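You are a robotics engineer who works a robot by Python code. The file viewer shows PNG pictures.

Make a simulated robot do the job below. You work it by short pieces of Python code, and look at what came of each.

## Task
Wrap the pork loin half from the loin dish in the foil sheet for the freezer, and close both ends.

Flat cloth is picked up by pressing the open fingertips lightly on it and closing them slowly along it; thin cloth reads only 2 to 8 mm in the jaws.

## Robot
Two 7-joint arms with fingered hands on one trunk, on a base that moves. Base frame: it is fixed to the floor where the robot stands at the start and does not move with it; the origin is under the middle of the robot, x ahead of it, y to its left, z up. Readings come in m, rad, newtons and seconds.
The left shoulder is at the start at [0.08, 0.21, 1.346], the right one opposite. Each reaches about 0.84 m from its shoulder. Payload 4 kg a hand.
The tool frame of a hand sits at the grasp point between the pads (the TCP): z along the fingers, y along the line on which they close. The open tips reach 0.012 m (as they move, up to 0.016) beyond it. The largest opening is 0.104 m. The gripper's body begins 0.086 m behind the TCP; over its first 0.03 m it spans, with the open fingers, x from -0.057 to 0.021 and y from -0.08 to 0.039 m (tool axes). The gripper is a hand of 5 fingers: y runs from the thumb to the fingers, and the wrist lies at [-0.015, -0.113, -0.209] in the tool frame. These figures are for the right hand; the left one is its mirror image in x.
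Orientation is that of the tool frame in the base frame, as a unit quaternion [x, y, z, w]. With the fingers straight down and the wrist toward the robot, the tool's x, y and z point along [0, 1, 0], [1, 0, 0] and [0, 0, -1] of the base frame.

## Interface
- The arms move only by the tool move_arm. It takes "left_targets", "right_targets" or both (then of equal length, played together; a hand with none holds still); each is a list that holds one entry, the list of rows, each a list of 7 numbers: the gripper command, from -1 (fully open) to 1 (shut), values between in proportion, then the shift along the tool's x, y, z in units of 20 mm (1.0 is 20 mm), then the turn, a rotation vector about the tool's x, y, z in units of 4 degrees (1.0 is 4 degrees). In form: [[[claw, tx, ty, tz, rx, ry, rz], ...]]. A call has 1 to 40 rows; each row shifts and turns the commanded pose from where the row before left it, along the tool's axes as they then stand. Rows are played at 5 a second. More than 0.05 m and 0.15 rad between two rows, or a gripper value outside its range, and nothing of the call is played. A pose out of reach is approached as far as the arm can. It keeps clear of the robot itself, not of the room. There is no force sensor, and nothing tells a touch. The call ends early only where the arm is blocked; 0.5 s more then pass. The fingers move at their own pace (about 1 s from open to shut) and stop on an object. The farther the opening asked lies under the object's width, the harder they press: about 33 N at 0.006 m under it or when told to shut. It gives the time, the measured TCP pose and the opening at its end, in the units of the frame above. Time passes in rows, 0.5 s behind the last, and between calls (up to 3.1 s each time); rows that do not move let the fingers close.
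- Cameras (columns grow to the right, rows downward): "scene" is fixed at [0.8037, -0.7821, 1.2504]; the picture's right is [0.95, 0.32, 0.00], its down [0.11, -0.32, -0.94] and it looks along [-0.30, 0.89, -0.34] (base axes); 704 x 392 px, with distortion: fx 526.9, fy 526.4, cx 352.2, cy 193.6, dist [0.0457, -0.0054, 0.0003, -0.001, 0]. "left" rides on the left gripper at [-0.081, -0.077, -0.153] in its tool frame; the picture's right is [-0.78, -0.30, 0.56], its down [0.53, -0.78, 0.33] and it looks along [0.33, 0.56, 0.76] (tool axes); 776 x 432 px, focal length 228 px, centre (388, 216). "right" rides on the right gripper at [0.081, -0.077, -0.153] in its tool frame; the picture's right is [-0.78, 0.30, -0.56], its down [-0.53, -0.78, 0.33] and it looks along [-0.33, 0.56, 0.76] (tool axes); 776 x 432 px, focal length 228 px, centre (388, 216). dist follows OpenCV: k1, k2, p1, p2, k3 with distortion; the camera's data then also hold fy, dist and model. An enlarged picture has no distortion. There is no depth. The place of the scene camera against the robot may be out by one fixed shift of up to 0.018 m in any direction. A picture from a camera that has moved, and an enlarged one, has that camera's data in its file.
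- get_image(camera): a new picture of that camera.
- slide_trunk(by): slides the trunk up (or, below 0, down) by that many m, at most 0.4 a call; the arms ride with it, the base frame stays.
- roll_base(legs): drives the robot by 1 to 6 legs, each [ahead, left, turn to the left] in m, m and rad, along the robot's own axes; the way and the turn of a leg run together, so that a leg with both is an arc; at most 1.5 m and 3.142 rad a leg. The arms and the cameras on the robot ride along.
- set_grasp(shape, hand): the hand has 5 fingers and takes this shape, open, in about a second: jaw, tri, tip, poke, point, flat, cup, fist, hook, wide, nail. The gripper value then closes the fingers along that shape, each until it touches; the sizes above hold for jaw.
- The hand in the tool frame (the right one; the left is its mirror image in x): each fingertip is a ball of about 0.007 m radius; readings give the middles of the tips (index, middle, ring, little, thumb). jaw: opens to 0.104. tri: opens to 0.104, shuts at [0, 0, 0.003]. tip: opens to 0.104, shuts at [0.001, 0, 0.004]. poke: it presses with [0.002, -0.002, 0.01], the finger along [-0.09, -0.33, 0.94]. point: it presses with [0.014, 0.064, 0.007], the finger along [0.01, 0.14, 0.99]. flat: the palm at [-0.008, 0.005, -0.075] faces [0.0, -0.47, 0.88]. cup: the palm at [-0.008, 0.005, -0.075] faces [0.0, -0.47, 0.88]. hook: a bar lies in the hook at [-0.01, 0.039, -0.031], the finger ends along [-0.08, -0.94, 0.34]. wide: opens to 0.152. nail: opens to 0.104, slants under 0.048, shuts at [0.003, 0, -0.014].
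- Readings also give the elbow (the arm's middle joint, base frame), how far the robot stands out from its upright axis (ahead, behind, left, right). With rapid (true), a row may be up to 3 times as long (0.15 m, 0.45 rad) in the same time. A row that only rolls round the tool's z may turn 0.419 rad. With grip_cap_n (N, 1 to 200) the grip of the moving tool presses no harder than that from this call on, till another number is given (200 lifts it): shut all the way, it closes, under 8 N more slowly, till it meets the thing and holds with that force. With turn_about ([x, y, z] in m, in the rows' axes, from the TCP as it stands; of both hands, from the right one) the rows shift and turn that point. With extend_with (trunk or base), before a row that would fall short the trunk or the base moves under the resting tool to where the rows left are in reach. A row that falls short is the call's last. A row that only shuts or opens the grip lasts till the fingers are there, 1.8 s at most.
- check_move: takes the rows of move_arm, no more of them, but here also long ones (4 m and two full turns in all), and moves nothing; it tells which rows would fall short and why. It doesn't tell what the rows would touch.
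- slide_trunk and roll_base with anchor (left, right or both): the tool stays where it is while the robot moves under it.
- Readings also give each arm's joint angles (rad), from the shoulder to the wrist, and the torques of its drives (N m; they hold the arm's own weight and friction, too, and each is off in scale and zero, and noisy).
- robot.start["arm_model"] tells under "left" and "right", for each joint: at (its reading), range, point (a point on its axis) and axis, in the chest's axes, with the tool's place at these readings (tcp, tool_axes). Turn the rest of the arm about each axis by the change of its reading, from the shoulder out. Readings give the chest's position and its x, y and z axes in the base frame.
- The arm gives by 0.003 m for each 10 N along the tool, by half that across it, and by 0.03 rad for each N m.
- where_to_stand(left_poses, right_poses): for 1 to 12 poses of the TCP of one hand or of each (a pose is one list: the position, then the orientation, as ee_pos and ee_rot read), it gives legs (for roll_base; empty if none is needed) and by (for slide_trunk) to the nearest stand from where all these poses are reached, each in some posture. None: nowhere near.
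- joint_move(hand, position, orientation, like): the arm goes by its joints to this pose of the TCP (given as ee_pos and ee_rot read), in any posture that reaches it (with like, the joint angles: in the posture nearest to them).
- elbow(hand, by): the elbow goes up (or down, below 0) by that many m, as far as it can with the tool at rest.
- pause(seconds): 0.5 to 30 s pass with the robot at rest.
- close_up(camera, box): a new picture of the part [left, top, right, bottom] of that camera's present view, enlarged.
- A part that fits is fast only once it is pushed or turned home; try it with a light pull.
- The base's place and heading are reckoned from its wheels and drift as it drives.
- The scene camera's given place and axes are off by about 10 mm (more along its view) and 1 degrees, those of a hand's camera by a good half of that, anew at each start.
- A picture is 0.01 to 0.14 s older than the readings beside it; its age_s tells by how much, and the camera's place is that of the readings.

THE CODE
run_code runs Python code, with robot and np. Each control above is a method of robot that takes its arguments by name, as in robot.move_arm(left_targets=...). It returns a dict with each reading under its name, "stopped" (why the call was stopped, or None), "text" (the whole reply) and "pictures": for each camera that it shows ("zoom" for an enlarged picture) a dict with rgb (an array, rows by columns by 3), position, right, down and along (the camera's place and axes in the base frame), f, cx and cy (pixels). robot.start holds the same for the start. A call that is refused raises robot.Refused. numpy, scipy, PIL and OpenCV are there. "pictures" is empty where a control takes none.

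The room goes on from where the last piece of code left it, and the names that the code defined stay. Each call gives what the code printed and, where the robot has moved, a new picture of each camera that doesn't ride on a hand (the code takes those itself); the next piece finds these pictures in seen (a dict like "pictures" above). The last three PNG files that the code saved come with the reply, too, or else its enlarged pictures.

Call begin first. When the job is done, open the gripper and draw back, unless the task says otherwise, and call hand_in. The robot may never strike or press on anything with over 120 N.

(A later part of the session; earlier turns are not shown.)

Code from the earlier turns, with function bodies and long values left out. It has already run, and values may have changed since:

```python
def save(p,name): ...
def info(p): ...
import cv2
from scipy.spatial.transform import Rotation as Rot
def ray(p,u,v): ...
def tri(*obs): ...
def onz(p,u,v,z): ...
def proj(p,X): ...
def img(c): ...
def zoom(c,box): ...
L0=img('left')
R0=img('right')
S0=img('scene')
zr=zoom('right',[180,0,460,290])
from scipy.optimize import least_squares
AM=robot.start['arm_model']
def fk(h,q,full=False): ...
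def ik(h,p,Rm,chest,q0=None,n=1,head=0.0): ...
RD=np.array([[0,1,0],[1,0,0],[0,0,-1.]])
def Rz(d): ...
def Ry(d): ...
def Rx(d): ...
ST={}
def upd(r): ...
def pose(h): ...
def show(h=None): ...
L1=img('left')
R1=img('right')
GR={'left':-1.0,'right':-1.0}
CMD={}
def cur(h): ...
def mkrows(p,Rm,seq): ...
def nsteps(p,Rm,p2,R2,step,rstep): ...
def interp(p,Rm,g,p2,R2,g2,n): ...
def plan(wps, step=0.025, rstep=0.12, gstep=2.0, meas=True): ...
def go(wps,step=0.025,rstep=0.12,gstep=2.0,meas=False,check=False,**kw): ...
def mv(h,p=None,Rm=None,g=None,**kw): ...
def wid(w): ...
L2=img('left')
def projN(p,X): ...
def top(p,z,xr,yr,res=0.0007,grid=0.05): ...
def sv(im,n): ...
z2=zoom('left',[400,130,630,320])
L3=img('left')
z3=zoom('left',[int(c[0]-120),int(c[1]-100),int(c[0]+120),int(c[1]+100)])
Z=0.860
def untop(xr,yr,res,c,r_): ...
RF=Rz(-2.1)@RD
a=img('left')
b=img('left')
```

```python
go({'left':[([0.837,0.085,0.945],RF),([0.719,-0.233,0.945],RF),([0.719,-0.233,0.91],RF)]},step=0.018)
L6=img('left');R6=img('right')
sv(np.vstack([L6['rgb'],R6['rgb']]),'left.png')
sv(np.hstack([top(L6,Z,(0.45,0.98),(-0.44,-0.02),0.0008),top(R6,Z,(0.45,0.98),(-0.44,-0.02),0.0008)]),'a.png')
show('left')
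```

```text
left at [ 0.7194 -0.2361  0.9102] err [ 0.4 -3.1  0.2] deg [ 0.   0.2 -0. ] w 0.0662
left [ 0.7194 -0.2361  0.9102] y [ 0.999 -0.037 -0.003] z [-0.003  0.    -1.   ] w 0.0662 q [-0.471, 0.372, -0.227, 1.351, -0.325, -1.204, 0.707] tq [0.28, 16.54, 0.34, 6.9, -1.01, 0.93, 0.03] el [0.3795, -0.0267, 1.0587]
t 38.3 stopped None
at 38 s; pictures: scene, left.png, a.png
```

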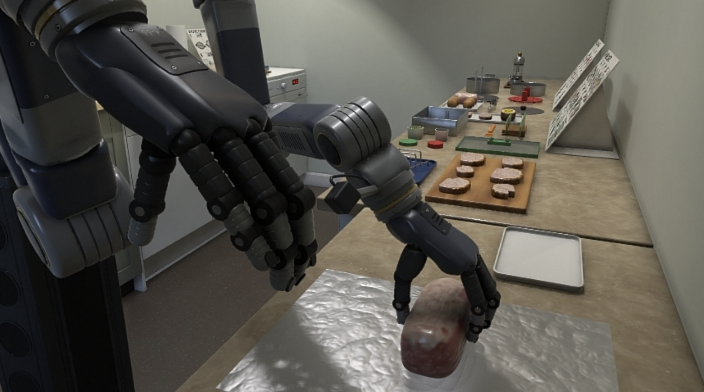

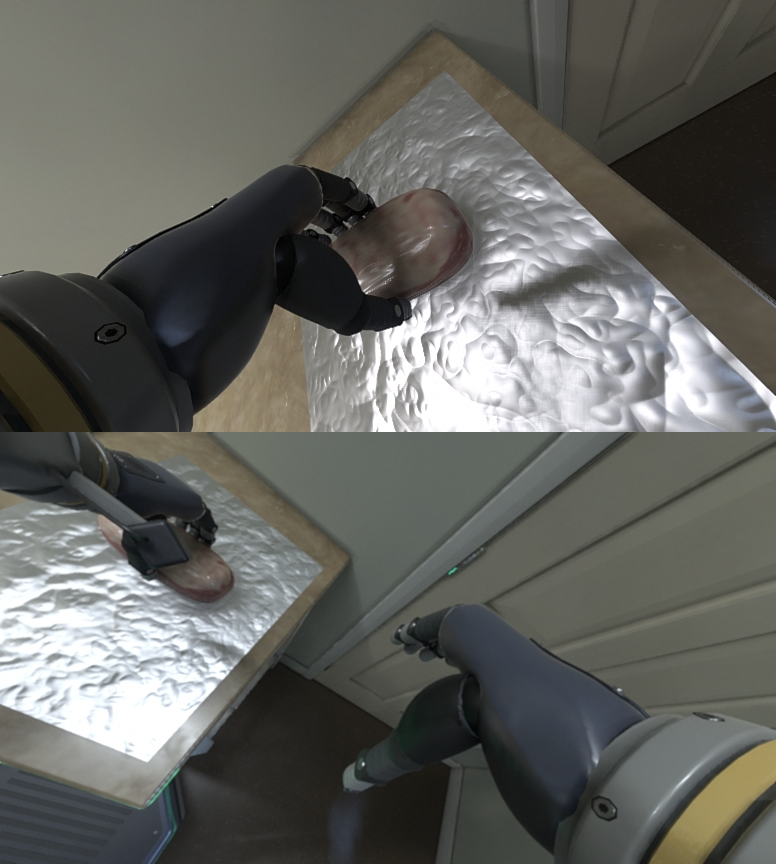

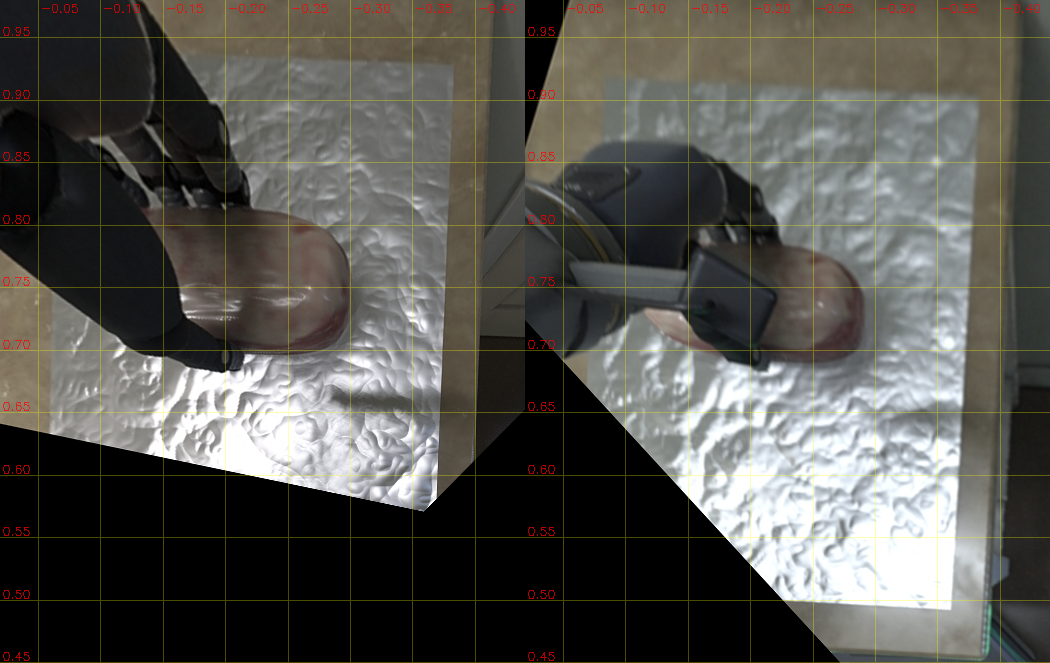

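```python
def step1(h,p,Rm=None,g=None,**kw):
    st,seq=plan({h:[(p,Rm,g)]},meas=False)
    r=upd(robot.move_arm(**{h+'_targets':[mkrows(*st[h][:2],seq[h])]},**kw));CMD[h]=seq[h][-1][:2];GR[h]=seq[h][-1][2]
    pp,_=pose(h);print(np.array(p),pp,((pp-p)*1000).round(1),ST[h+'_joint torques'],ST[h+'_gripper_width'],r['stopped'])
    return r
mv('left',[0.718,-0.229,0.90],RF,meas=True,step=0.005)
for z in [0.896,0.893,0.891,0.889,0.887,0.885,0.883]:
    step1('left',[0.718,-0.229,z])
    if ST['left_joint torques'][3]<5.2: break
```

```text
left at [ 0.7179 -0.2278  0.8989] err [-0.1  1.2 -1.1] deg [ 0.   0.2 -0. ] w 0.0645
[ 0.718 -0.229  0.896] [ 0.7185 -0.2274  0.8966] [0.5 1.6 0.6] [-0.16, 16.22, 0.0, 6.7, -1.19, 0.93, 0.09] 0.0649 None
[ 0.718 -0.229  0.893] [ 0.7178 -0.227   0.8928] [-0.2  2.  -0.2] [0.13, 16.26, 0.02, 6.96, -1.15, 0.92, 0.09] 0.0649 None
[ 0.718 -0.229  0.891] [ 0.7179 -0.2268  0.8915] [-0.1  2.2  0.5] [0.12, 17.24, 0.1, 6.86, -1.02, 0.86, 0.04] 0.0649 None
[ 0.718 -0.229  0.889] [ 0.7172 -0.2276  0.8894] [-0.8  1.4  0.4] [-0.11, 15.76, -0.03, 6.6, -1.07, 0.77, 0.05] 0.0649 None
[ 0.718 -0.229  0.887] [ 0.7181 -0.2293  0.8868] [ 0.1 -0.3 -0.2] [0.0, 16.72, 0.04, 6.92, -1.17, 0.9, 0.07] 0.0623 None
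[ 0.718 -0.229  0.885] [ 0.7181 -0.2271  0.8853] [0.1 1.9 0.3] [0.07, 16.53, -0.12, 6.91, -1.06, 0.83, 0.07] 0.0593 None
[ 0.718 -0.229  0.883] [ 0.7177 -0.2288  0.8832] [-0.3  0.2  0.2] [-0.15, 15.58, -0.06, 6.35, -1.09, 0.79, 0.12] 0.0593 None
at 43 s; pictures: scene
```

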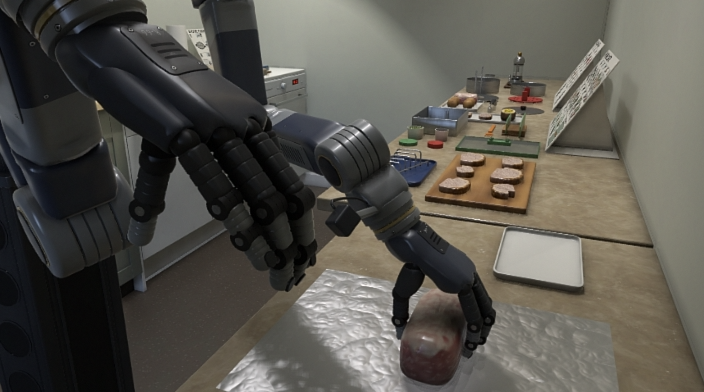

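```python
print(ST['left_fingertips'])
step1('left',[0.718,-0.229,0.881])
print(ST['left_fingertips'])
a=zoom('scene',[330,230,560,392])
if ST['left_joint torques'][3]>6.0: step1('left',[0.718,-0.229,0.879])
mv('left',g=wid(0.1),gstep=0.2)
mv('left',[0.718,-0.229,0.96],step=0.012)
mv('left',[0.76,-0.14,1.05],RF)
L7=img('left');R7=img('right')
sv(np.vstack([L7['rgb'],R7['rgb']]),'left.png');save(a,'zs.png')
sv(np.hstack([top(L7,Z,(0.45,0.98),(-0.44,-0.02),0.0008),top(L7,0.89,(0.45,0.98),(-0.44,-0.02),0.0008)]),'a.png')
```

```text
[[-0.0062, 0.0374, 0.0037], [0.0112, 0.038, 0.0036], [0.0274, 0.037, -0.0003], [0.043, 0.034, -0.0123], [-0.0013, -0.0386, 0.0031]]
[ 0.718 -0.229  0.881] [ 0.7177 -0.2289  0.8827] [-0.3  0.1  1.7] [-0.29, 14.21, -0.06, 5.43, -0.83, 0.65, 0.09] 0.059 None
[[-0.0062, 0.0374, 0.0037], [0.0112, 0.038, 0.0036], [0.0274, 0.037, -0.0003], [0.043, 0.034, -0.0123], [-0.0005, -0.0394, 0.0031]]
left at [ 0.719  -0.2275  0.8797] err [ 1.   1.5 -1.3] deg [-0.2 -0.2 -0. ] w 0.0946
left at [ 0.7189 -0.2268  0.9609] err [0.9 2.2 0.9] deg [-0.2 -0.2 -0. ] w 0.0946
left at [ 0.7597 -0.1381  1.0494] err [-0.3  1.9 -0.6] deg [-0.2 -0.2 -0. ] w 0.0946
at 55 s; pictures: scene, left.png, zs.png, a.png
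```

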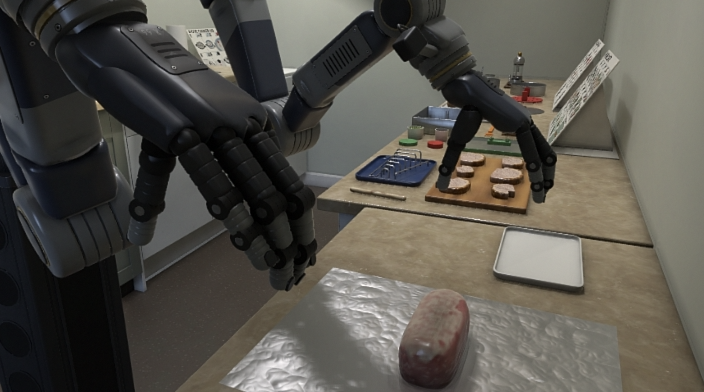

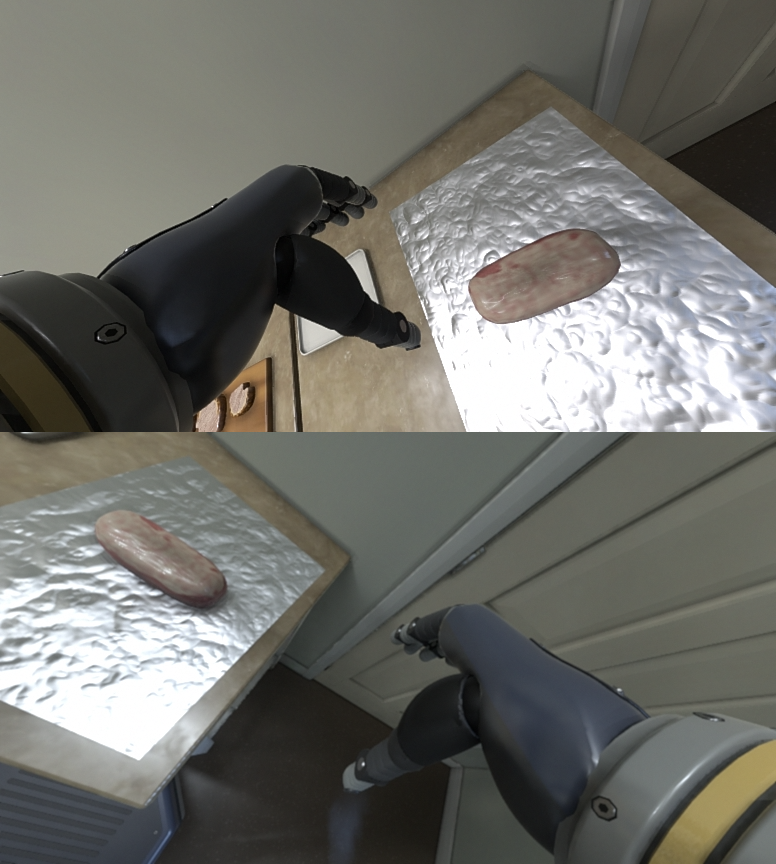

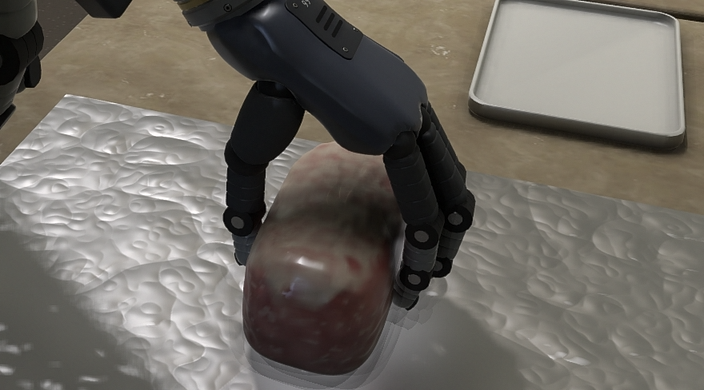

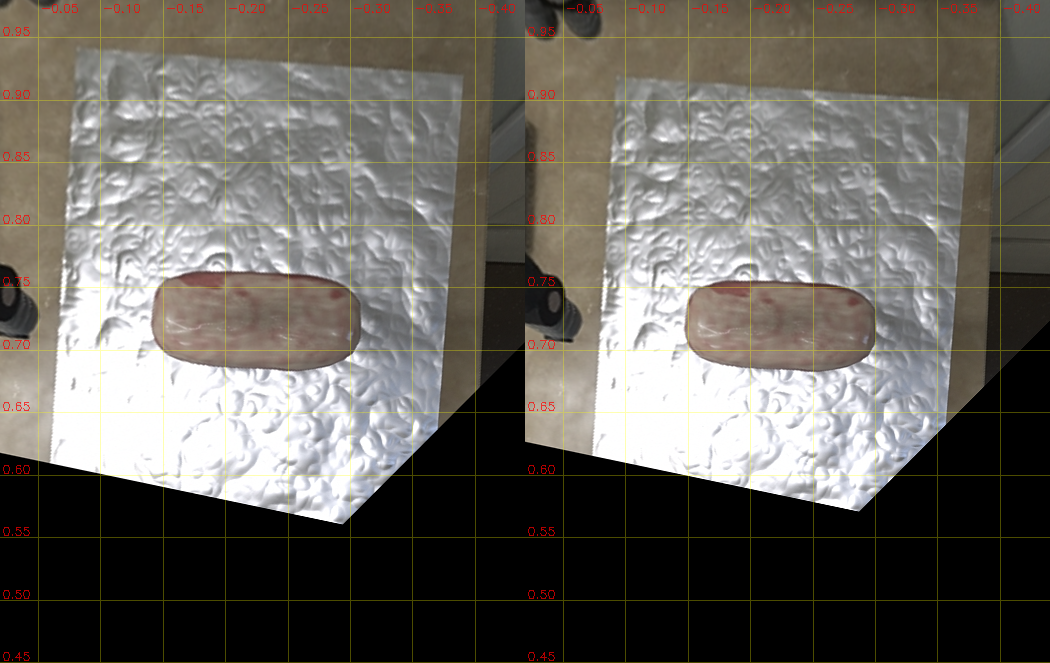

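```python
mv('left',[0.70,0.02,1.12],RD,meas=True)
L8=img('left')
mv('right',[0.72,-0.42,1.10],Rz(35)@RD,meas=True)
R8=img('right')
mv('right',[0.60,-0.36,1.08],Rz(10)@RD,meas=True)
R9=img('right');S9=img('scene');L9=img('left')
sv(np.vstack([R8['rgb'],R9['rgb']]),'right.png');sv(np.vstack([L8['rgb'],L9['rgb']]),'left.png')
sv(np.hstack([top(q,Z,(0.44,1.04),(-0.44,0.24),0.0012) for q in (R8,R9,L9)]),'a.png')
show()
```

```text
left at [0.7001 0.0206 1.1222] err [0.1 0.6 2.2] deg [ 0.2 -0.2 -0.2] w 0.0946
right at [ 0.7204 -0.421   1.0994] err [ 0.4 -1.  -0.6] deg [-0.2 -0.3 -0.2] w 0.1037
right at [ 0.5997 -0.3601  1.0783] err [-0.3 -0.1 -1.7] deg [0.  0.4 0.1] w 0.1037
left [0.7002 0.0208 1.1222] y [ 1.    -0.003  0.004] z [ 0.004  0.004 -1.   ] w 0.0946 q [0.037, 0.513, 0.054, 2.012, 0.03, -1.876, -0.077] tq [-0.07, 13.36, -0.33, 2.87, 0.11, 0.75, 0.04] el [0.4289, 0.0147, 1.0721]
right [ 0.5997 -0.3601  1.0783] y [ 0.985  0.175 -0.007] z [-0.007  0.001 -1.   ] w 0.1037 q [-0.365, 0.134, 0.307, 2.323, 0.042, -1.817, -0.106] tq [0.79, 7.08, -0.58, 3.44, 0.13, 1.12, -0.08] el [0.3135, -0.3932, 1.045]
t 60.2 stopped None
at 60 s; pictures: scene, right.png, left.png, a.png
```

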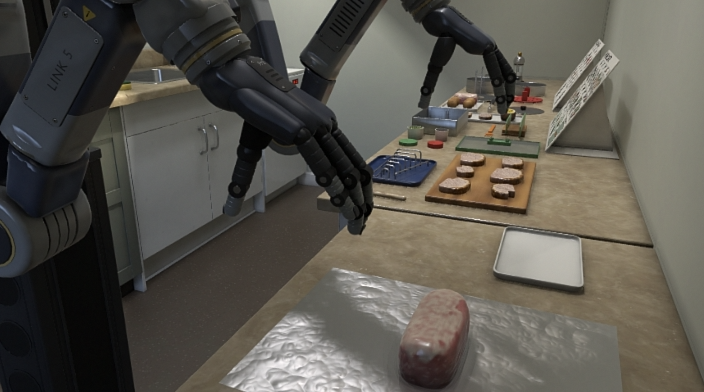

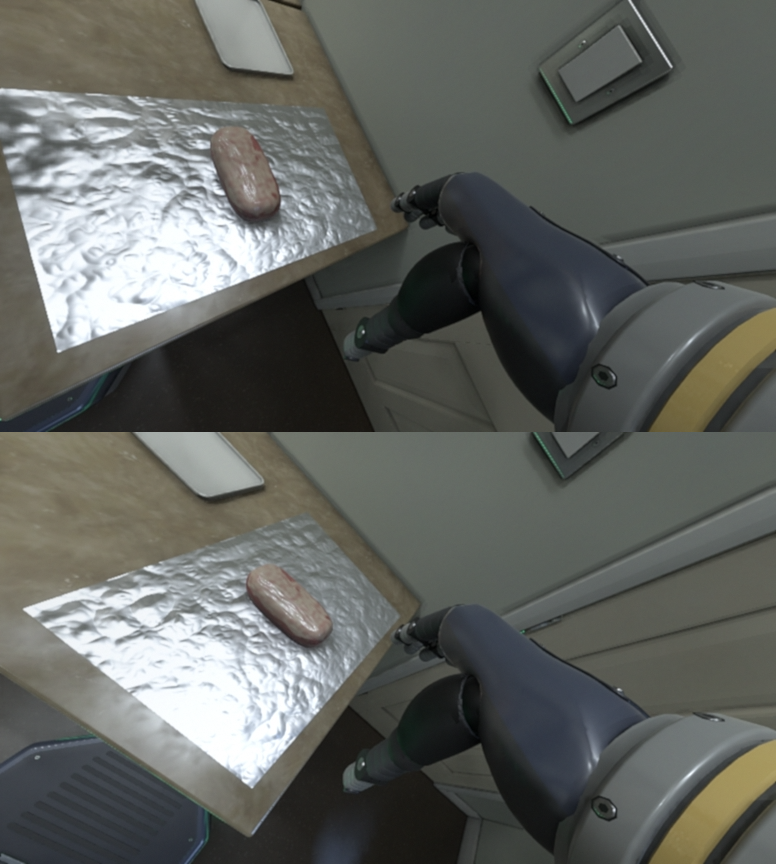

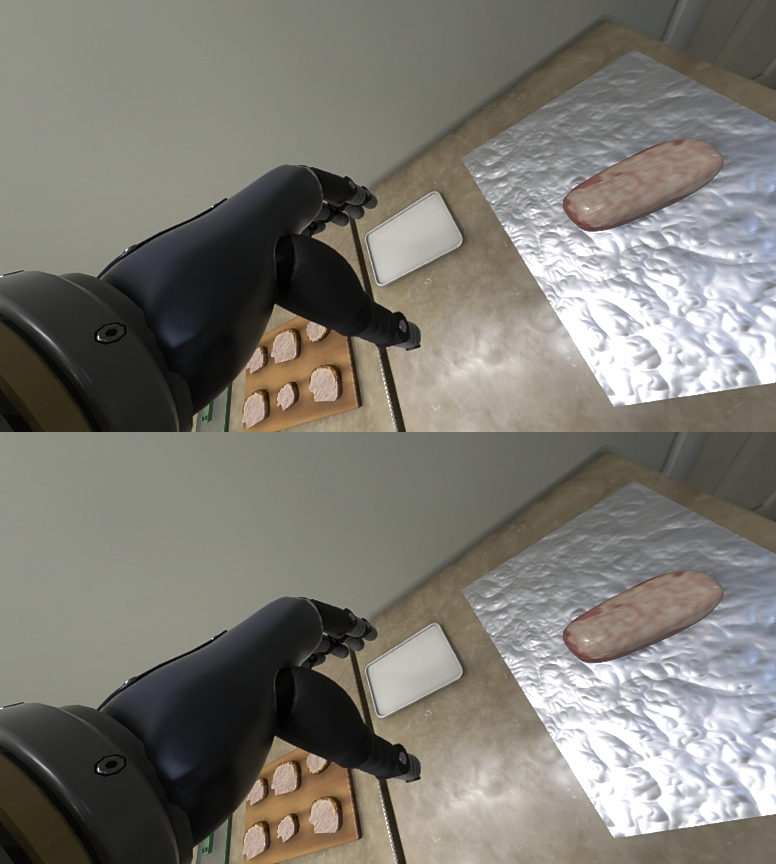

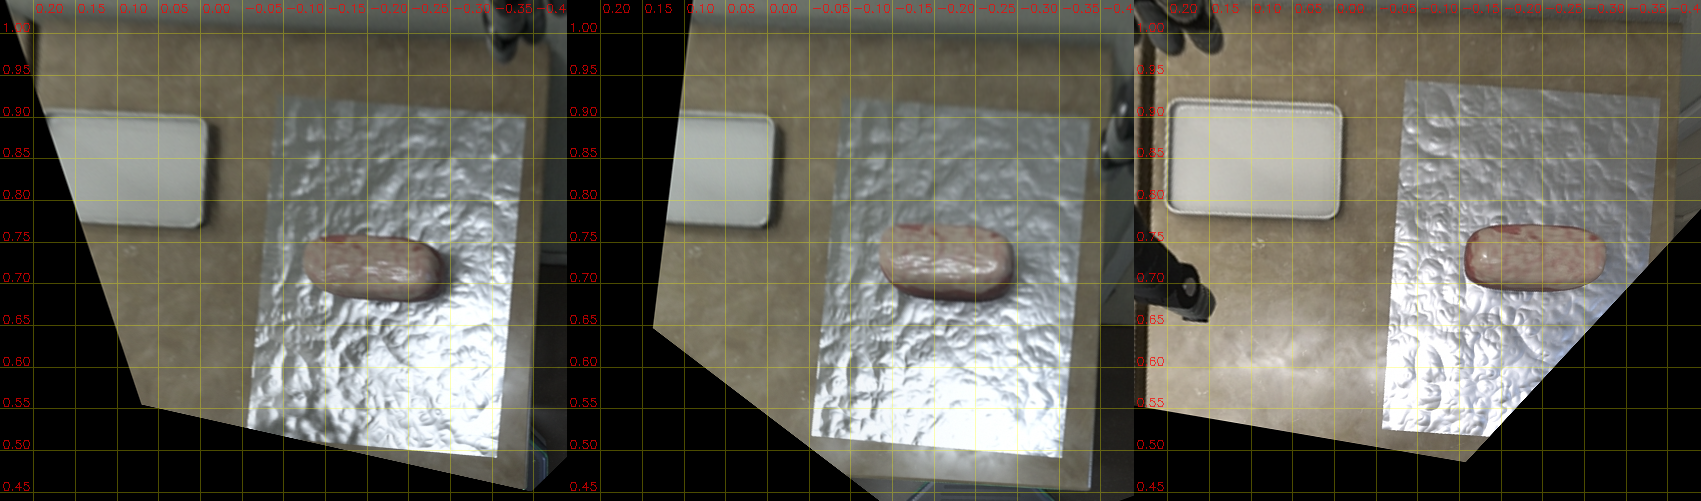

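```python
obs=[('L',L1,'FL0',459,222),('L',L2,'FL0',577,115),('L',L3,'FL0',661,172),('R',R1,'FL0',182,24),('S',S0,'FL0',610,322),
('L',L1,'FR0',649,116),('L',L6,'FR0',445,72),('R',R1,'FR0',323,136),
('L',L1,'TC',621,72),('L',L6,'TC',435,30),('L',L7,'TC',528,69),('L',L8,'TC',609,17),('R',R1,'TC',349,124),('R',R9,'TC',420,174),
('L',L7,'FL',390,212),('L',L8,'FL',463,158),('R',R8,'FL',322,107),('R',R9,'FL',309,82),('S',S9,'FL',617,326),('R',R7,'FL',188,26),
('L',L7,'FR',551,107),('L',L8,'FR',634,51),('R',R8,'FR',376,229),('R',R9,'FR',400,182),('R',R7,'FR',323,138),
('L',L8,'NL',615,406),('R',R9,'NL',23,177),('S',S9,'NL',332,268),
('R',R8,'NR',58,352),('R',R9,'NR',252,356),('R',R7,'NR',138,327),('S',S9,'NR',220,383),
('R',R9,'TN',247,403),('R',R1,'TN',142,373)]
names=sorted(set(o[2] for o in obs))
P0={n:np.mean([onz(o[1],o[3],o[4],Z)[:2] for o in obs if o[2]==n],0) for n in names}
def corr(p,c):
    A=np.array([p['right'],p['down'],p['along']]).T
    A2=A@Rot.from_rotvec(c[:3]).as_matrix()
    q=dict(p);q['position']=np.array(p['position'])+A@c[3:];q['right'],q['down'],q['along']=A2.T
    return q
ci={'L':0,'R':6,'S':12}
# thumb tip pad centre seen by the scene camera (left thumb on table, right thumb)
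def f(x):
    r=[]
    P={n:np.r_[x[18+2*i:20+2*i],Z+(0.001 if n[0]!='T' else 0)] for i,n in enumerate(names)}
    for c,p,n,u,v in obs:
        r+=list((proj(corr(p,x[ci[c]:ci[c]+6]),P[n])-[u,v])/1.0)
    r+=list(x[0:3]/0.008)+list(x[3:6]/0.004)+list(x[6:9]/0.008)+list(x[9:12]/0.004)+list(x[12:15]/0.015)+list(x[15:18]/0.015)
    return np.array(r)
x0=np.r_[np.zeros(18),np.concatenate([P0[n] for n in names])]
s=least_squares(f,x0,loss='soft_l1')
print(s.x[:18].reshape(3,6));print(s.fun[:2*len(obs)].reshape(-1,2).round(1).tolist())
P={n:s.x[18+2*i:20+2*i] for i,n in enumerate(names)};print(P)
for a,b in [('FL','FR'),('NL','NR'),('FL','NL'),('FR','NR')]: print(a,b,np.linalg.norm(P[a]-P[b]),np.degrees(np.arctan2(*(P[a]-P[b])[::-1])))
CAL={'left':s.x[0:6],'right':s.x[6:12],'scene':s.x[12:18]}
def img(c): return corr(robot.get_image(camera=c)['pictures'][c],CAL[c])
def zoom(c,box): return corr(robot.close_up(camera=c,box=[int(b) for b in box])['pictures']['zoom'],CAL[c])
```

```text
[[-0.0042 -0.0016  0.0105  0.0037  0.0018  0.0029]
 [ 0.0144  0.0018 -0.0023  0.004  -0.0008  0.0029]
 [ 0.0099  0.0044 -0.0036 -0.0093 -0.0059  0.0135]]
[[0.4, 0.2], [-1.2, -1.0], [0.2, 0.6], [0.3, 0.1], [-0.1, -0.0], [-0.3, 0.4], [0.1, -0.2], [0.2, 0.5], [0.1, 1.1], [0.7, -0.3], [0.2, 0.1], [-1.1, 0.2], [1.7, 1.3], [0.1, -2.3], [1.1, -0.2], [-0.0, -0.2], [0.3, 1.9], [-2.6, -1.0], [-0.2, -0.2], [0.4, -0.9], [-0.9, 0.3], [0.8, -2.7], [-0.4, -1.0], [-0.9, 1.2], [0.3, -0.6], [-0.0, 0.1], [-0.1, 0.5], [1.4, -0.0], [0.0, -0.0], [-0.4, -0.2], [0.2, -0.2], [-0.4, 0.1], [1.5, -0.9], [-0.6, 1.2]]
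{'FL': array([ 0.9312, -0.0878]), 'FL0': array([ 0.9238, -0.0809]), 'FR': array([ 0.9089, -0.3835]), 'FR0': array([ 0.9107, -0.3797]), 'NL': array([ 0.5232, -0.0556]), 'NR': array([ 0.5   , -0.3546]), 'TC': array([ 0.9972, -0.4126]), 'TN': array([ 0.4628, -0.3854])}
FL FR 0.29648080199239213 85.69904680172539
NL NR 0.29989228278651886 85.56134471152197
FL NL 0.4091981177015707 -4.510830377999793
FR NR 0.4099205770328709 -4.033747608848218
at 60 s; pictures: none, as the robot has not moved
```

```python
C=np.array([0.716,-0.221,Z]);YAW=-4.3;RY=Rz(YAW);RF=RY@RD
def W(u,v,h): return C+RY@np.array([u,v,h])
def F(p): return RY.T@(np.array(p)-C)
def look(p,tgt,half=0.2,size=(776,500)):
    # upright virtual view of picture p toward tgt; half = half-width in m at the target
    o=np.array(p['position']);a=np.array(tgt)-o;d=np.linalg.norm(a);a/=d
    up=np.array([0,0,1.]) if abs(a[2])<0.95 else np.array([1.,0,0])
    r_=np.cross(a,up);r_/=np.linalg.norm(r_);dn=np.cross(a,r_);f=size[0]/2/(half/d)
    uu,vv=np.meshgrid(np.arange(size[0]),np.arange(size[1]))
    X=o+a+((uu-size[0]/2)/f)[...,None]*r_+((vv-size[1]/2)/f)[...,None]*dn
    u,v=projN(p,X)
    return dict(rgb=cv2.remap(p['rgb'],u.astype('f4'),v.astype('f4'),cv2.INTER_CUBIC),position=o,right=r_,down=dn,along=a,f=f,cx=size[0]/2,cy=size[1]/2),(u,v)
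def view(c,tgt,half=0.2,size=(776,500)):
    p=img(c);q,(u,v)=look(p,tgt,half,size);H,Wd=p['rgb'].shape[:2]
    box=[max(0,u.min()),max(0,v.min()),min(Wd,u.max()),min(H,v.max())]
    if box[2]-box[0]<10 or box[3]-box[1]<10: return q
    if min(Wd/(box[2]-box[0]),H/(box[3]-box[1]))>1.15:
        zz=zoom(c,box);q2,(u2,v2)=look(zz,tgt,half,size);h2,w2=zz['rgb'].shape[:2]
        m=(u2>1)&(u2<w2-2)&(v2>1)&(v2<h2-2);q['rgb'][m]=q2['rgb'][m]
    return q
go({'left':[([0.66,0.13,1.0],Rz(-50)@RD,-1)],'right':[(W(-0.17,0.003,0.08),RF,wid(0.04))]},meas=True)
show();print(ST['right_fingertips'])
V=view('left',W(-0.05,0,0.04),0.26);save(V,'left.png');save(img('right'),'right.png')
```

```text
left at [0.6592 0.1291 0.9979] err [-0.8 -0.9 -2.1] deg [-0.3  0.2  0.2] w 0.1009
right at [ 0.5474 -0.2032  0.9429] err [0.7 2.1 2.9] deg [-0.2 -0.2  0.2] w 0.0393
left [0.6592 0.1291 0.9979] y [ 0.646 -0.763  0.002] z [-0.004 -0.006 -1.   ] w 0.1009 q [0.475, 0.421, 0.197, 1.59, 0.606, -1.906, -1.286] tq [-0.22, 12.97, -0.01, 4.28, 1.14, 0.21, 0.08] el [0.3916, 0.0575, 1.063]
right [ 0.5474 -0.2032  0.9429] y [ 0.997 -0.072  0.003] z [ 0.003 -0.003 -1.   ] w 0.0393 q [-0.777, -0.079, -0.188, 1.932, -0.565, -1.497, 0.97] tq [0.44, 5.1, -0.55, 5.74, -0.48, 0.72, -0.12] el [0.2692, -0.4449, 1.0499]
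t 62.9 stopped None
[[0.0061, 0.0278, 0.0037], [-0.0107, 0.027, 0.0035], [-0.0272, 0.028, 0.0006], [-0.0433, 0.0303, -0.0125], [0.0, -0.0278, 0.0026]]
at 63 s; pictures: scene, left.png, right.png
```

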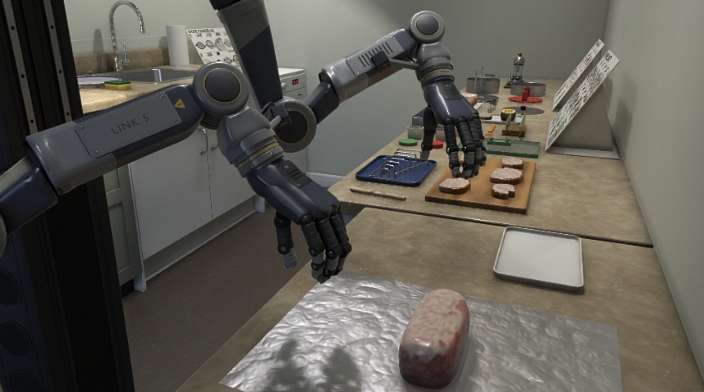

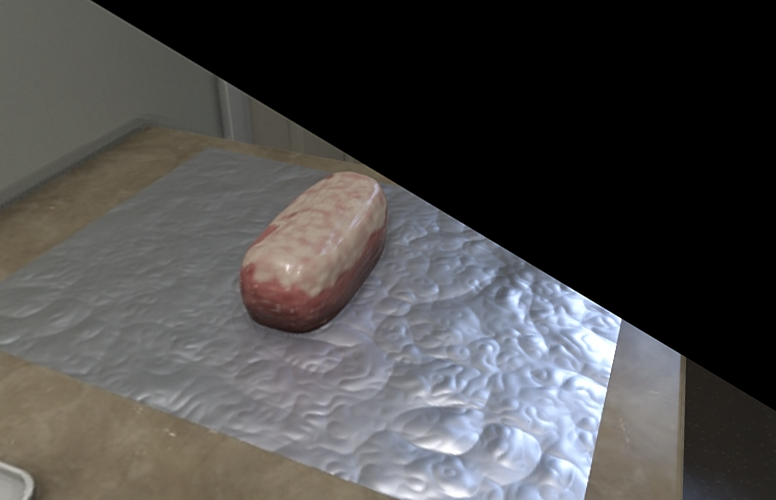

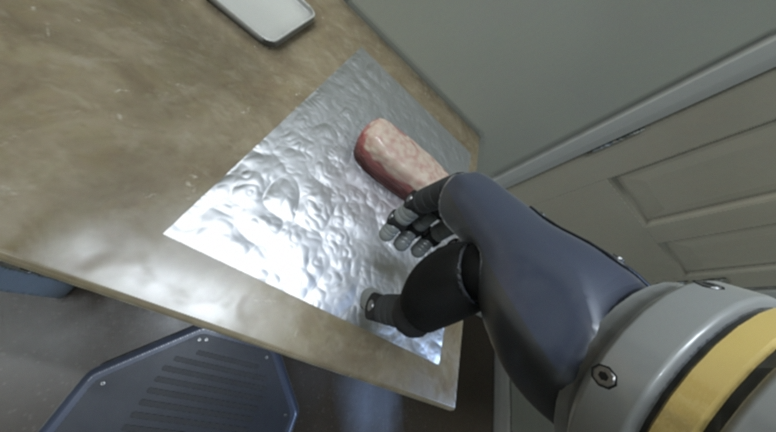

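```python
CAMT={'left':(np.array([-0.081,-0.077,-0.153]),np.array([-0.777,-0.2965,0.5554]),np.array([0.534,-0.7777,0.3318]),np.array([0.3336,0.5543,0.7625]))}
CAMT['right']=tuple(v*np.array([-1,1,1])*(-1 if i==1 else 1) for i,v in enumerate(CAMT['left']))
def chest(): return np.array(ST['chest position'])
def campose(h,cp,tgt,pix=None,verbose=True):
    if pix is None: pix=(540,190) if h=='left' else (236,190)
    o,r_,dn,al=CAMT[h];d=al+(pix[0]-388)/228.5*r_+(pix[1]-216)/228.5*dn;d/=np.linalg.norm(d)
    a=np.array(tgt)-np.array(cp);a/=np.linalg.norm(a)
    R0_=Rot.align_vectors([a],[d])[0].as_matrix();q0=np.array(ST[h+'_joint angles']);out=[]
    rg=np.array(AM[h]['range'])
    for roll in range(0,360,15):
        Rm=Rot.from_rotvec(a*np.radians(roll)).as_matrix()@R0_;p=np.array(cp)-Rm@o
        ang=np.linalg.norm(Rot.from_matrix(Rm@RD.T).as_rotvec())
        if ang>2.2: continue
        e,q=ik(h,p,Rm,chest(),q0)
        if e<0.002:
            mg=np.minimum(q-rg[:,0],rg[:,1]-q).min()
            out.append((np.linalg.norm(q-q0)+max(0,0.25-mg)*4,roll,p,Rm,q))
    out.sort(key=lambda t:t[0])
    if verbose:
        for t in out[:3]: print(round(t[0],2),t[1],t[2],'y',t[3][:,1].round(2),'z',t[3][:,2].round(2),t[4].round(2))
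    return out
o=campose('left',[0.70,0.13,1.10],W(-0.03,0,0.06))
```

```text
1.13 240 [0.7199 0.0466 0.9311] y [ 0.92 -0.37 -0.17] z [-0.39 -0.69 -0.61] [ 0.36  0.66  0.35  0.77  0.67 -1.71 -0.61]
1.13 255 [0.748  0.0409 0.9398] y [ 0.88 -0.48  0.05] z [-0.32 -0.65 -0.69] [ 0.37  0.74  0.35  0.64  0.74 -1.67 -0.87]
1.19 270 [0.7724 0.0322 0.9548] y [ 0.78 -0.57  0.25] z [-0.23 -0.63 -0.74] [ 0.36  0.81  0.36  0.54  0.8  -1.65 -1.12]
at 63 s; pictures: none, as the robot has not moved
```

```python
o=campose('left',[0.67,0.14,1.13],W(-0.03,0,0.06))
LV=(o[0][2],o[0][3])
mv('left',*LV,meas=True)
mv('right',W(-0.169,0.003,0.022),RF,meas=True,step=0.015)
show()
V=view('left',W(-0.05,0,0.04),0.26);save(V,'left.png');save(img('right'),'right.png')
save(view('left',W(-0.17,0,0.02),0.08),'a.png')
```

```text
0.89 270 [0.7404 0.0599 0.9734] y [ 0.87 -0.47  0.14] z [-0.21 -0.62 -0.76] [ 0.36  0.66  0.37  0.9   0.79 -1.74 -0.88]
0.9 285 [0.7627 0.0506 0.991 ] y [ 0.75 -0.58  0.32] z [-0.12 -0.59 -0.8 ] [ 0.35  0.72  0.36  0.84  0.85 -1.74 -1.1 ]
0.96 300 [0.7791 0.0385 1.013 ] y [ 0.58 -0.67  0.46] z [-0.01 -0.57 -0.82] [ 0.33  0.76  0.36  0.81  0.92 -1.76 -1.31]
left at [0.7397 0.0594 0.9727] err [-0.7 -0.5 -0.7] deg [ 0.3  0.3 -0.1] w 0.1009
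right at [ 0.5489 -0.208   0.8803] err [ 1.2 -2.7 -1.7] deg [ 0.1 -0.1 -0.2] w 0.0397
left [0.7396 0.0595 0.9727] y [ 0.869 -0.476  0.135] z [-0.219 -0.615 -0.758] w 0.1009 q [0.374, 0.648, 0.351, 0.934, 0.796, -1.752, -0.864] tq [0.07, 17.52, -0.37, 4.34, 1.74, -0.12, -0.01] el [0.4575, 0.0653, 1.0963]
right [ 0.5489 -0.208   0.8803] y [ 0.997 -0.078  0.001] z [ 0.001  0.001 -1.   ] w 0.0397 q [-0.761, -0.143, -0.182, 1.775, -0.588, -1.299, 1.079] tq [0.28, 4.25, -0.65, 6.17, -0.57, 0.65, -0.02] el [0.2526, -0.4547, 1.0515]
t 66.6 stopped None
at 67 s; pictures: scene, left.png, right.png, a.png
```

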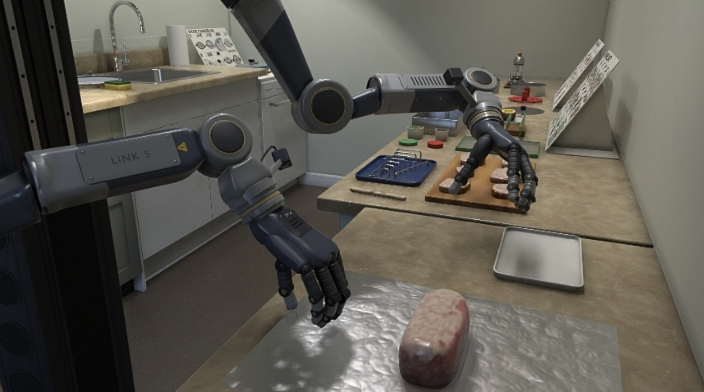

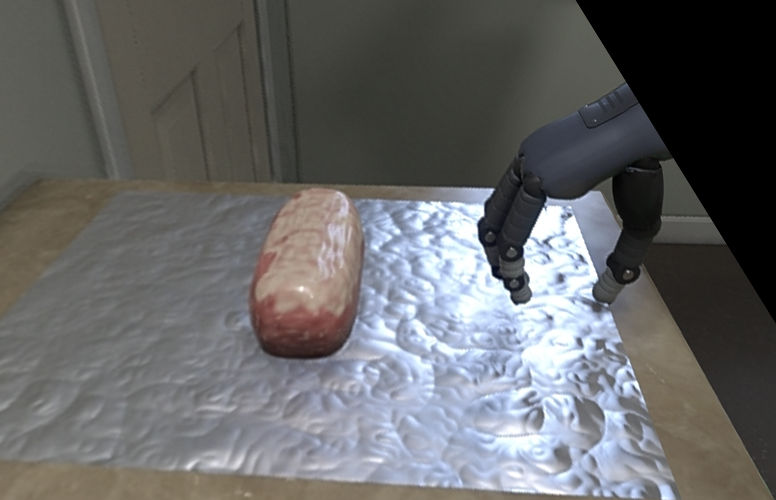

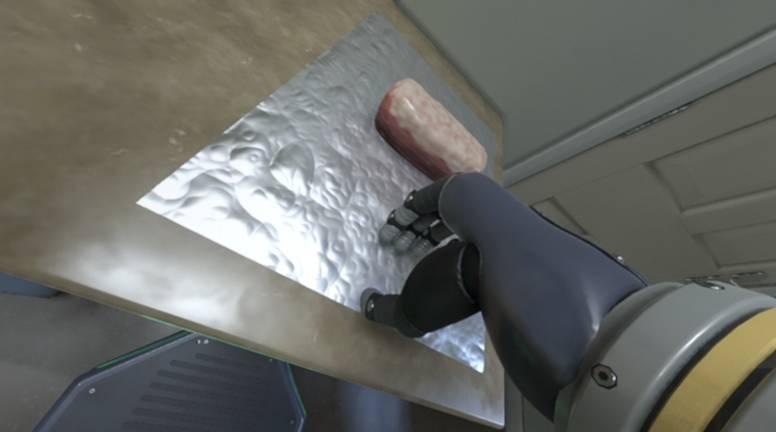

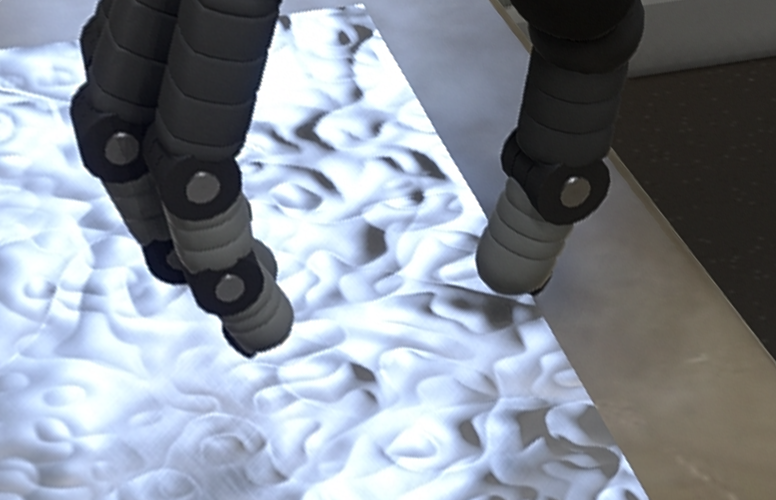

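```python
RP=RY@Ry(-1.2)@RD
mv('right',W(-0.168,0.003,0.017),RP,meas=True)
t0=np.array(ST['right_joint torques']);print(t0)
for h in np.arange(0.015,0.004,-0.001):
    step1('right',W(-0.168,0.003,h))
    if t0[3]-ST['right_joint torques'][3]>1.1: break
print(ST['right_fingertips'],F(pose('right')[0]),h)
save(view('left',W(-0.17,0,0.02),0.08),'a.png')
```

```text
right at [ 0.5475 -0.203   0.8775] err [-1.2  2.4  0.5] deg [-0.  -0.  -0.2] w 0.0397
[ 0.06  5.56 -0.8   5.99 -0.59  0.6  -0.02]
[ 0.5487 -0.2054  0.875 ] [ 0.5478 -0.2039  0.8758] [-0.9  1.5  0.8] [0.59, 4.32, -0.52, 5.75, -0.49, 0.68, -0.09] 0.0397 None
[ 0.5487 -0.2054  0.874 ] [ 0.5474 -0.2034  0.8749] [-1.3  2.   0.9] [0.29, 4.76, -0.72, 5.71, -0.57, 0.69, -0.01] 0.0397 None
[ 0.5487 -0.2054  0.873 ] [ 0.5468 -0.2035  0.873 ] [-1.9  1.9  0. ] [0.18, 5.65, -0.82, 5.89, -0.59, 0.65, -0.02] 0.0397 None
[ 0.5487 -0.2054  0.872 ] [ 0.5489 -0.203   0.8732] [0.2 2.4 1.2] [0.08, 5.38, -0.92, 5.57, -0.48, 0.47, -0.06] 0.0397 None
[ 0.5487 -0.2054  0.871 ] [ 0.549  -0.2025  0.8731] [0.3 2.9 2.1] [0.44, 4.37, -0.8, 4.33, -0.29, 0.57, -0.05] 0.0401 None
[[0.0061, 0.0278, 0.0037], [-0.0107, 0.027, 0.0035], [-0.0272, 0.028, 0.0006], [-0.0433, 0.0303, -0.0125], [0.0, -0.0278, 0.0026]] [-0.1679  0.0059  0.0131] 0.010999999999999996
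at 70 s; pictures: scene, a.png
```

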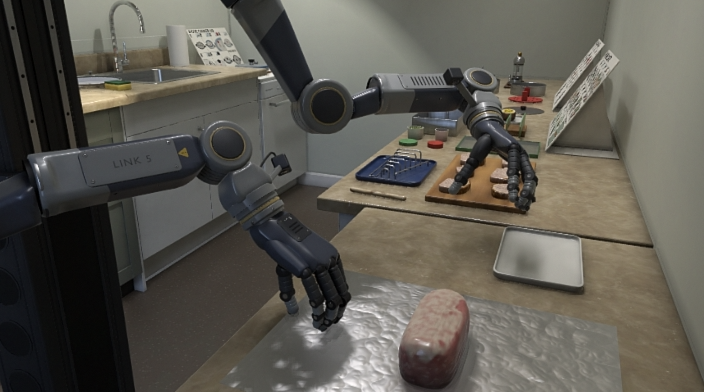

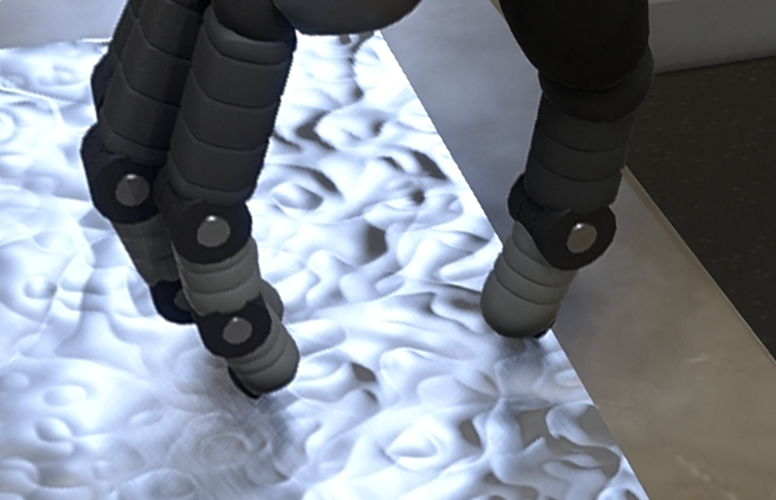

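```python
mv('right',W(-0.160,0.003,0.011),RP,g=wid(0.02),gstep=0.06,grip_cap_n=15)
show('right');print(ST['right_fingertips'])
a=view('left',W(-0.16,0,0.02),0.08,(776,400))
mv('right',W(-0.152,0.003,0.011),RP,g=1,gstep=0.06)
upd(robot.pause(seconds=0.5))
show('right');print(ST['right_fingertips'])
b=view('left',W(-0.16,0,0.02),0.08,(776,400))
sv(np.vstack([a['rgb'],b['rgb']]),'a.png')
V=view('left',W(-0.05,0,0.04),0.26);save(V,'left.png');save(img('right'),'right.png')
```

```text
right at [ 0.5555 -0.2035  0.8727] err [-1.2  2.5  1.7] deg [-0.  -0.  -0.3] w 0.0195
right [ 0.5555 -0.2035  0.8727] y [ 0.997 -0.081  0.021] z [ 0.021 -0.002 -1.   ] w 0.0195 q [-0.759, -0.129, -0.182, 1.728, -0.609, -1.262, 1.1] tq [0.07, 5.45, -0.92, 5.27, -0.38, 0.47, -0.12] el [0.2586, -0.4487, 1.0479]
t 71.6 stopped None
[[0.0059, 0.0169, 0.0035], [-0.0105, 0.0172, 0.0044], [-0.0271, 0.018, -0.0003], [-0.0423, 0.0189, -0.0116], [0.0006, -0.0166, 0.003]]
right at [ 0.5636 -0.2043  0.8725] err [-1.1  2.3  1.5] deg [-0.  -0.  -0.2] w 0.0001
right [ 0.5635 -0.204   0.8726] y [ 0.997 -0.078  0.021] z [ 0.021 -0.002 -1.   ] w 0.0001 q [-0.749, -0.115, -0.171, 1.717, -0.597, -1.253, 1.08] tq [0.44, 4.07, -0.48, 5.07, -0.54, 0.48, -0.06] el [0.2575, -0.4483, 1.0509]
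t 74.2 stopped None
[[0.0056, 0.0033, 0.0037], [-0.0113, 0.0013, 0.004], [-0.0276, -0.0002, -0.0003], [-0.0421, 0.0022, -0.0119], [-0.0016, -0.0033, 0.0037]]
at 75 s; pictures: scene, a.png, left.png, right.png
```

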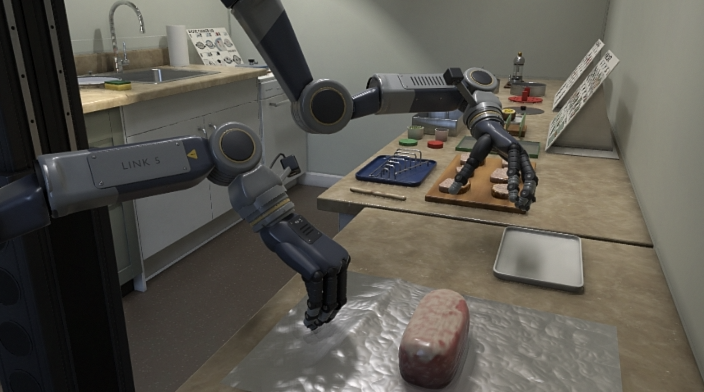

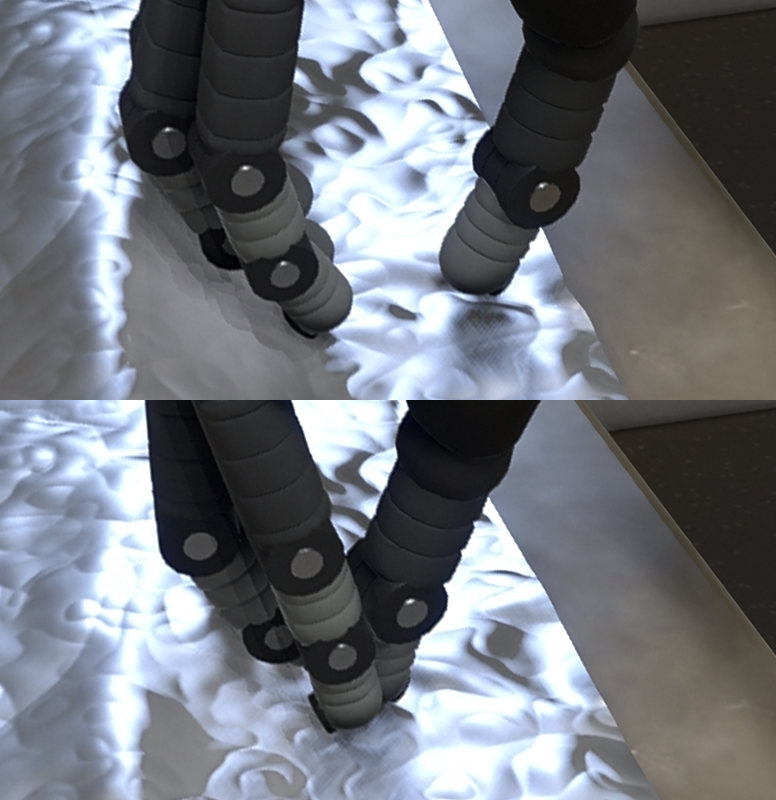

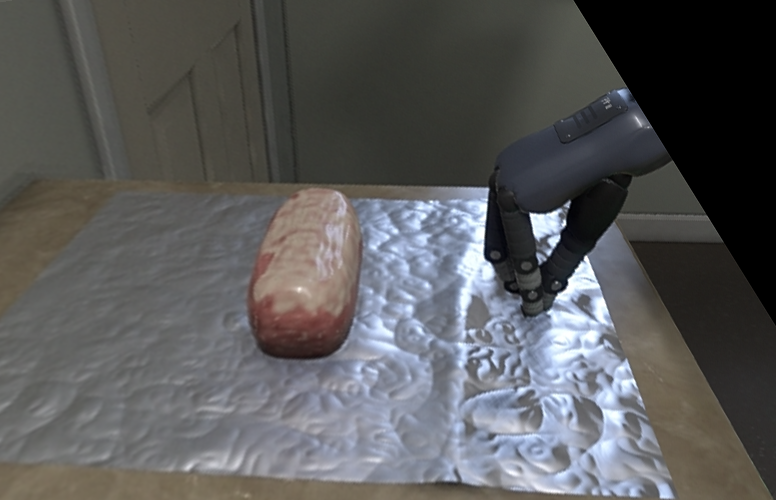

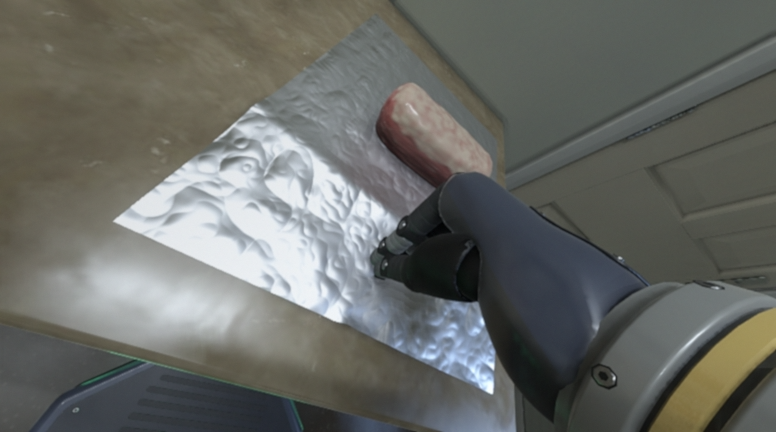

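```python
mv('right',W(-0.150,0.003,0.035),RP,step=0.006)
show('right');print(ST['right_fingertips'])
save(view('left',W(-0.15,0,0.02),0.10),'a.png')
V=view('left',W(-0.05,0,0.04),0.26);save(V,'left.png');save(img('right'),'right.png')
```

```text
right at [ 0.564  -0.2036  0.8972] err [-2.6  3.2  2.2] deg [-0.  -0.  -0.2] w 0.0001
right [ 0.564  -0.2036  0.8972] y [ 0.997 -0.078  0.021] z [ 0.021 -0.002 -1.   ] w 0.0001 q [-0.744, -0.101, -0.171, 1.785, -0.581, -1.319, 1.03] tq [0.34, 6.0, -0.61, 5.58, -0.53, 0.71, -0.02] el [0.2613, -0.444, 1.0497]
t 76.3 stopped None
[[0.0059, 0.0053, 0.0052], [-0.0106, 0.0018, 0.003], [-0.0273, 0.0038, 0.0001], [-0.042, 0.006, -0.0127], [-0.001, -0.0022, 0.003]]
at 78 s; pictures: scene, a.png, left.png, right.png
```

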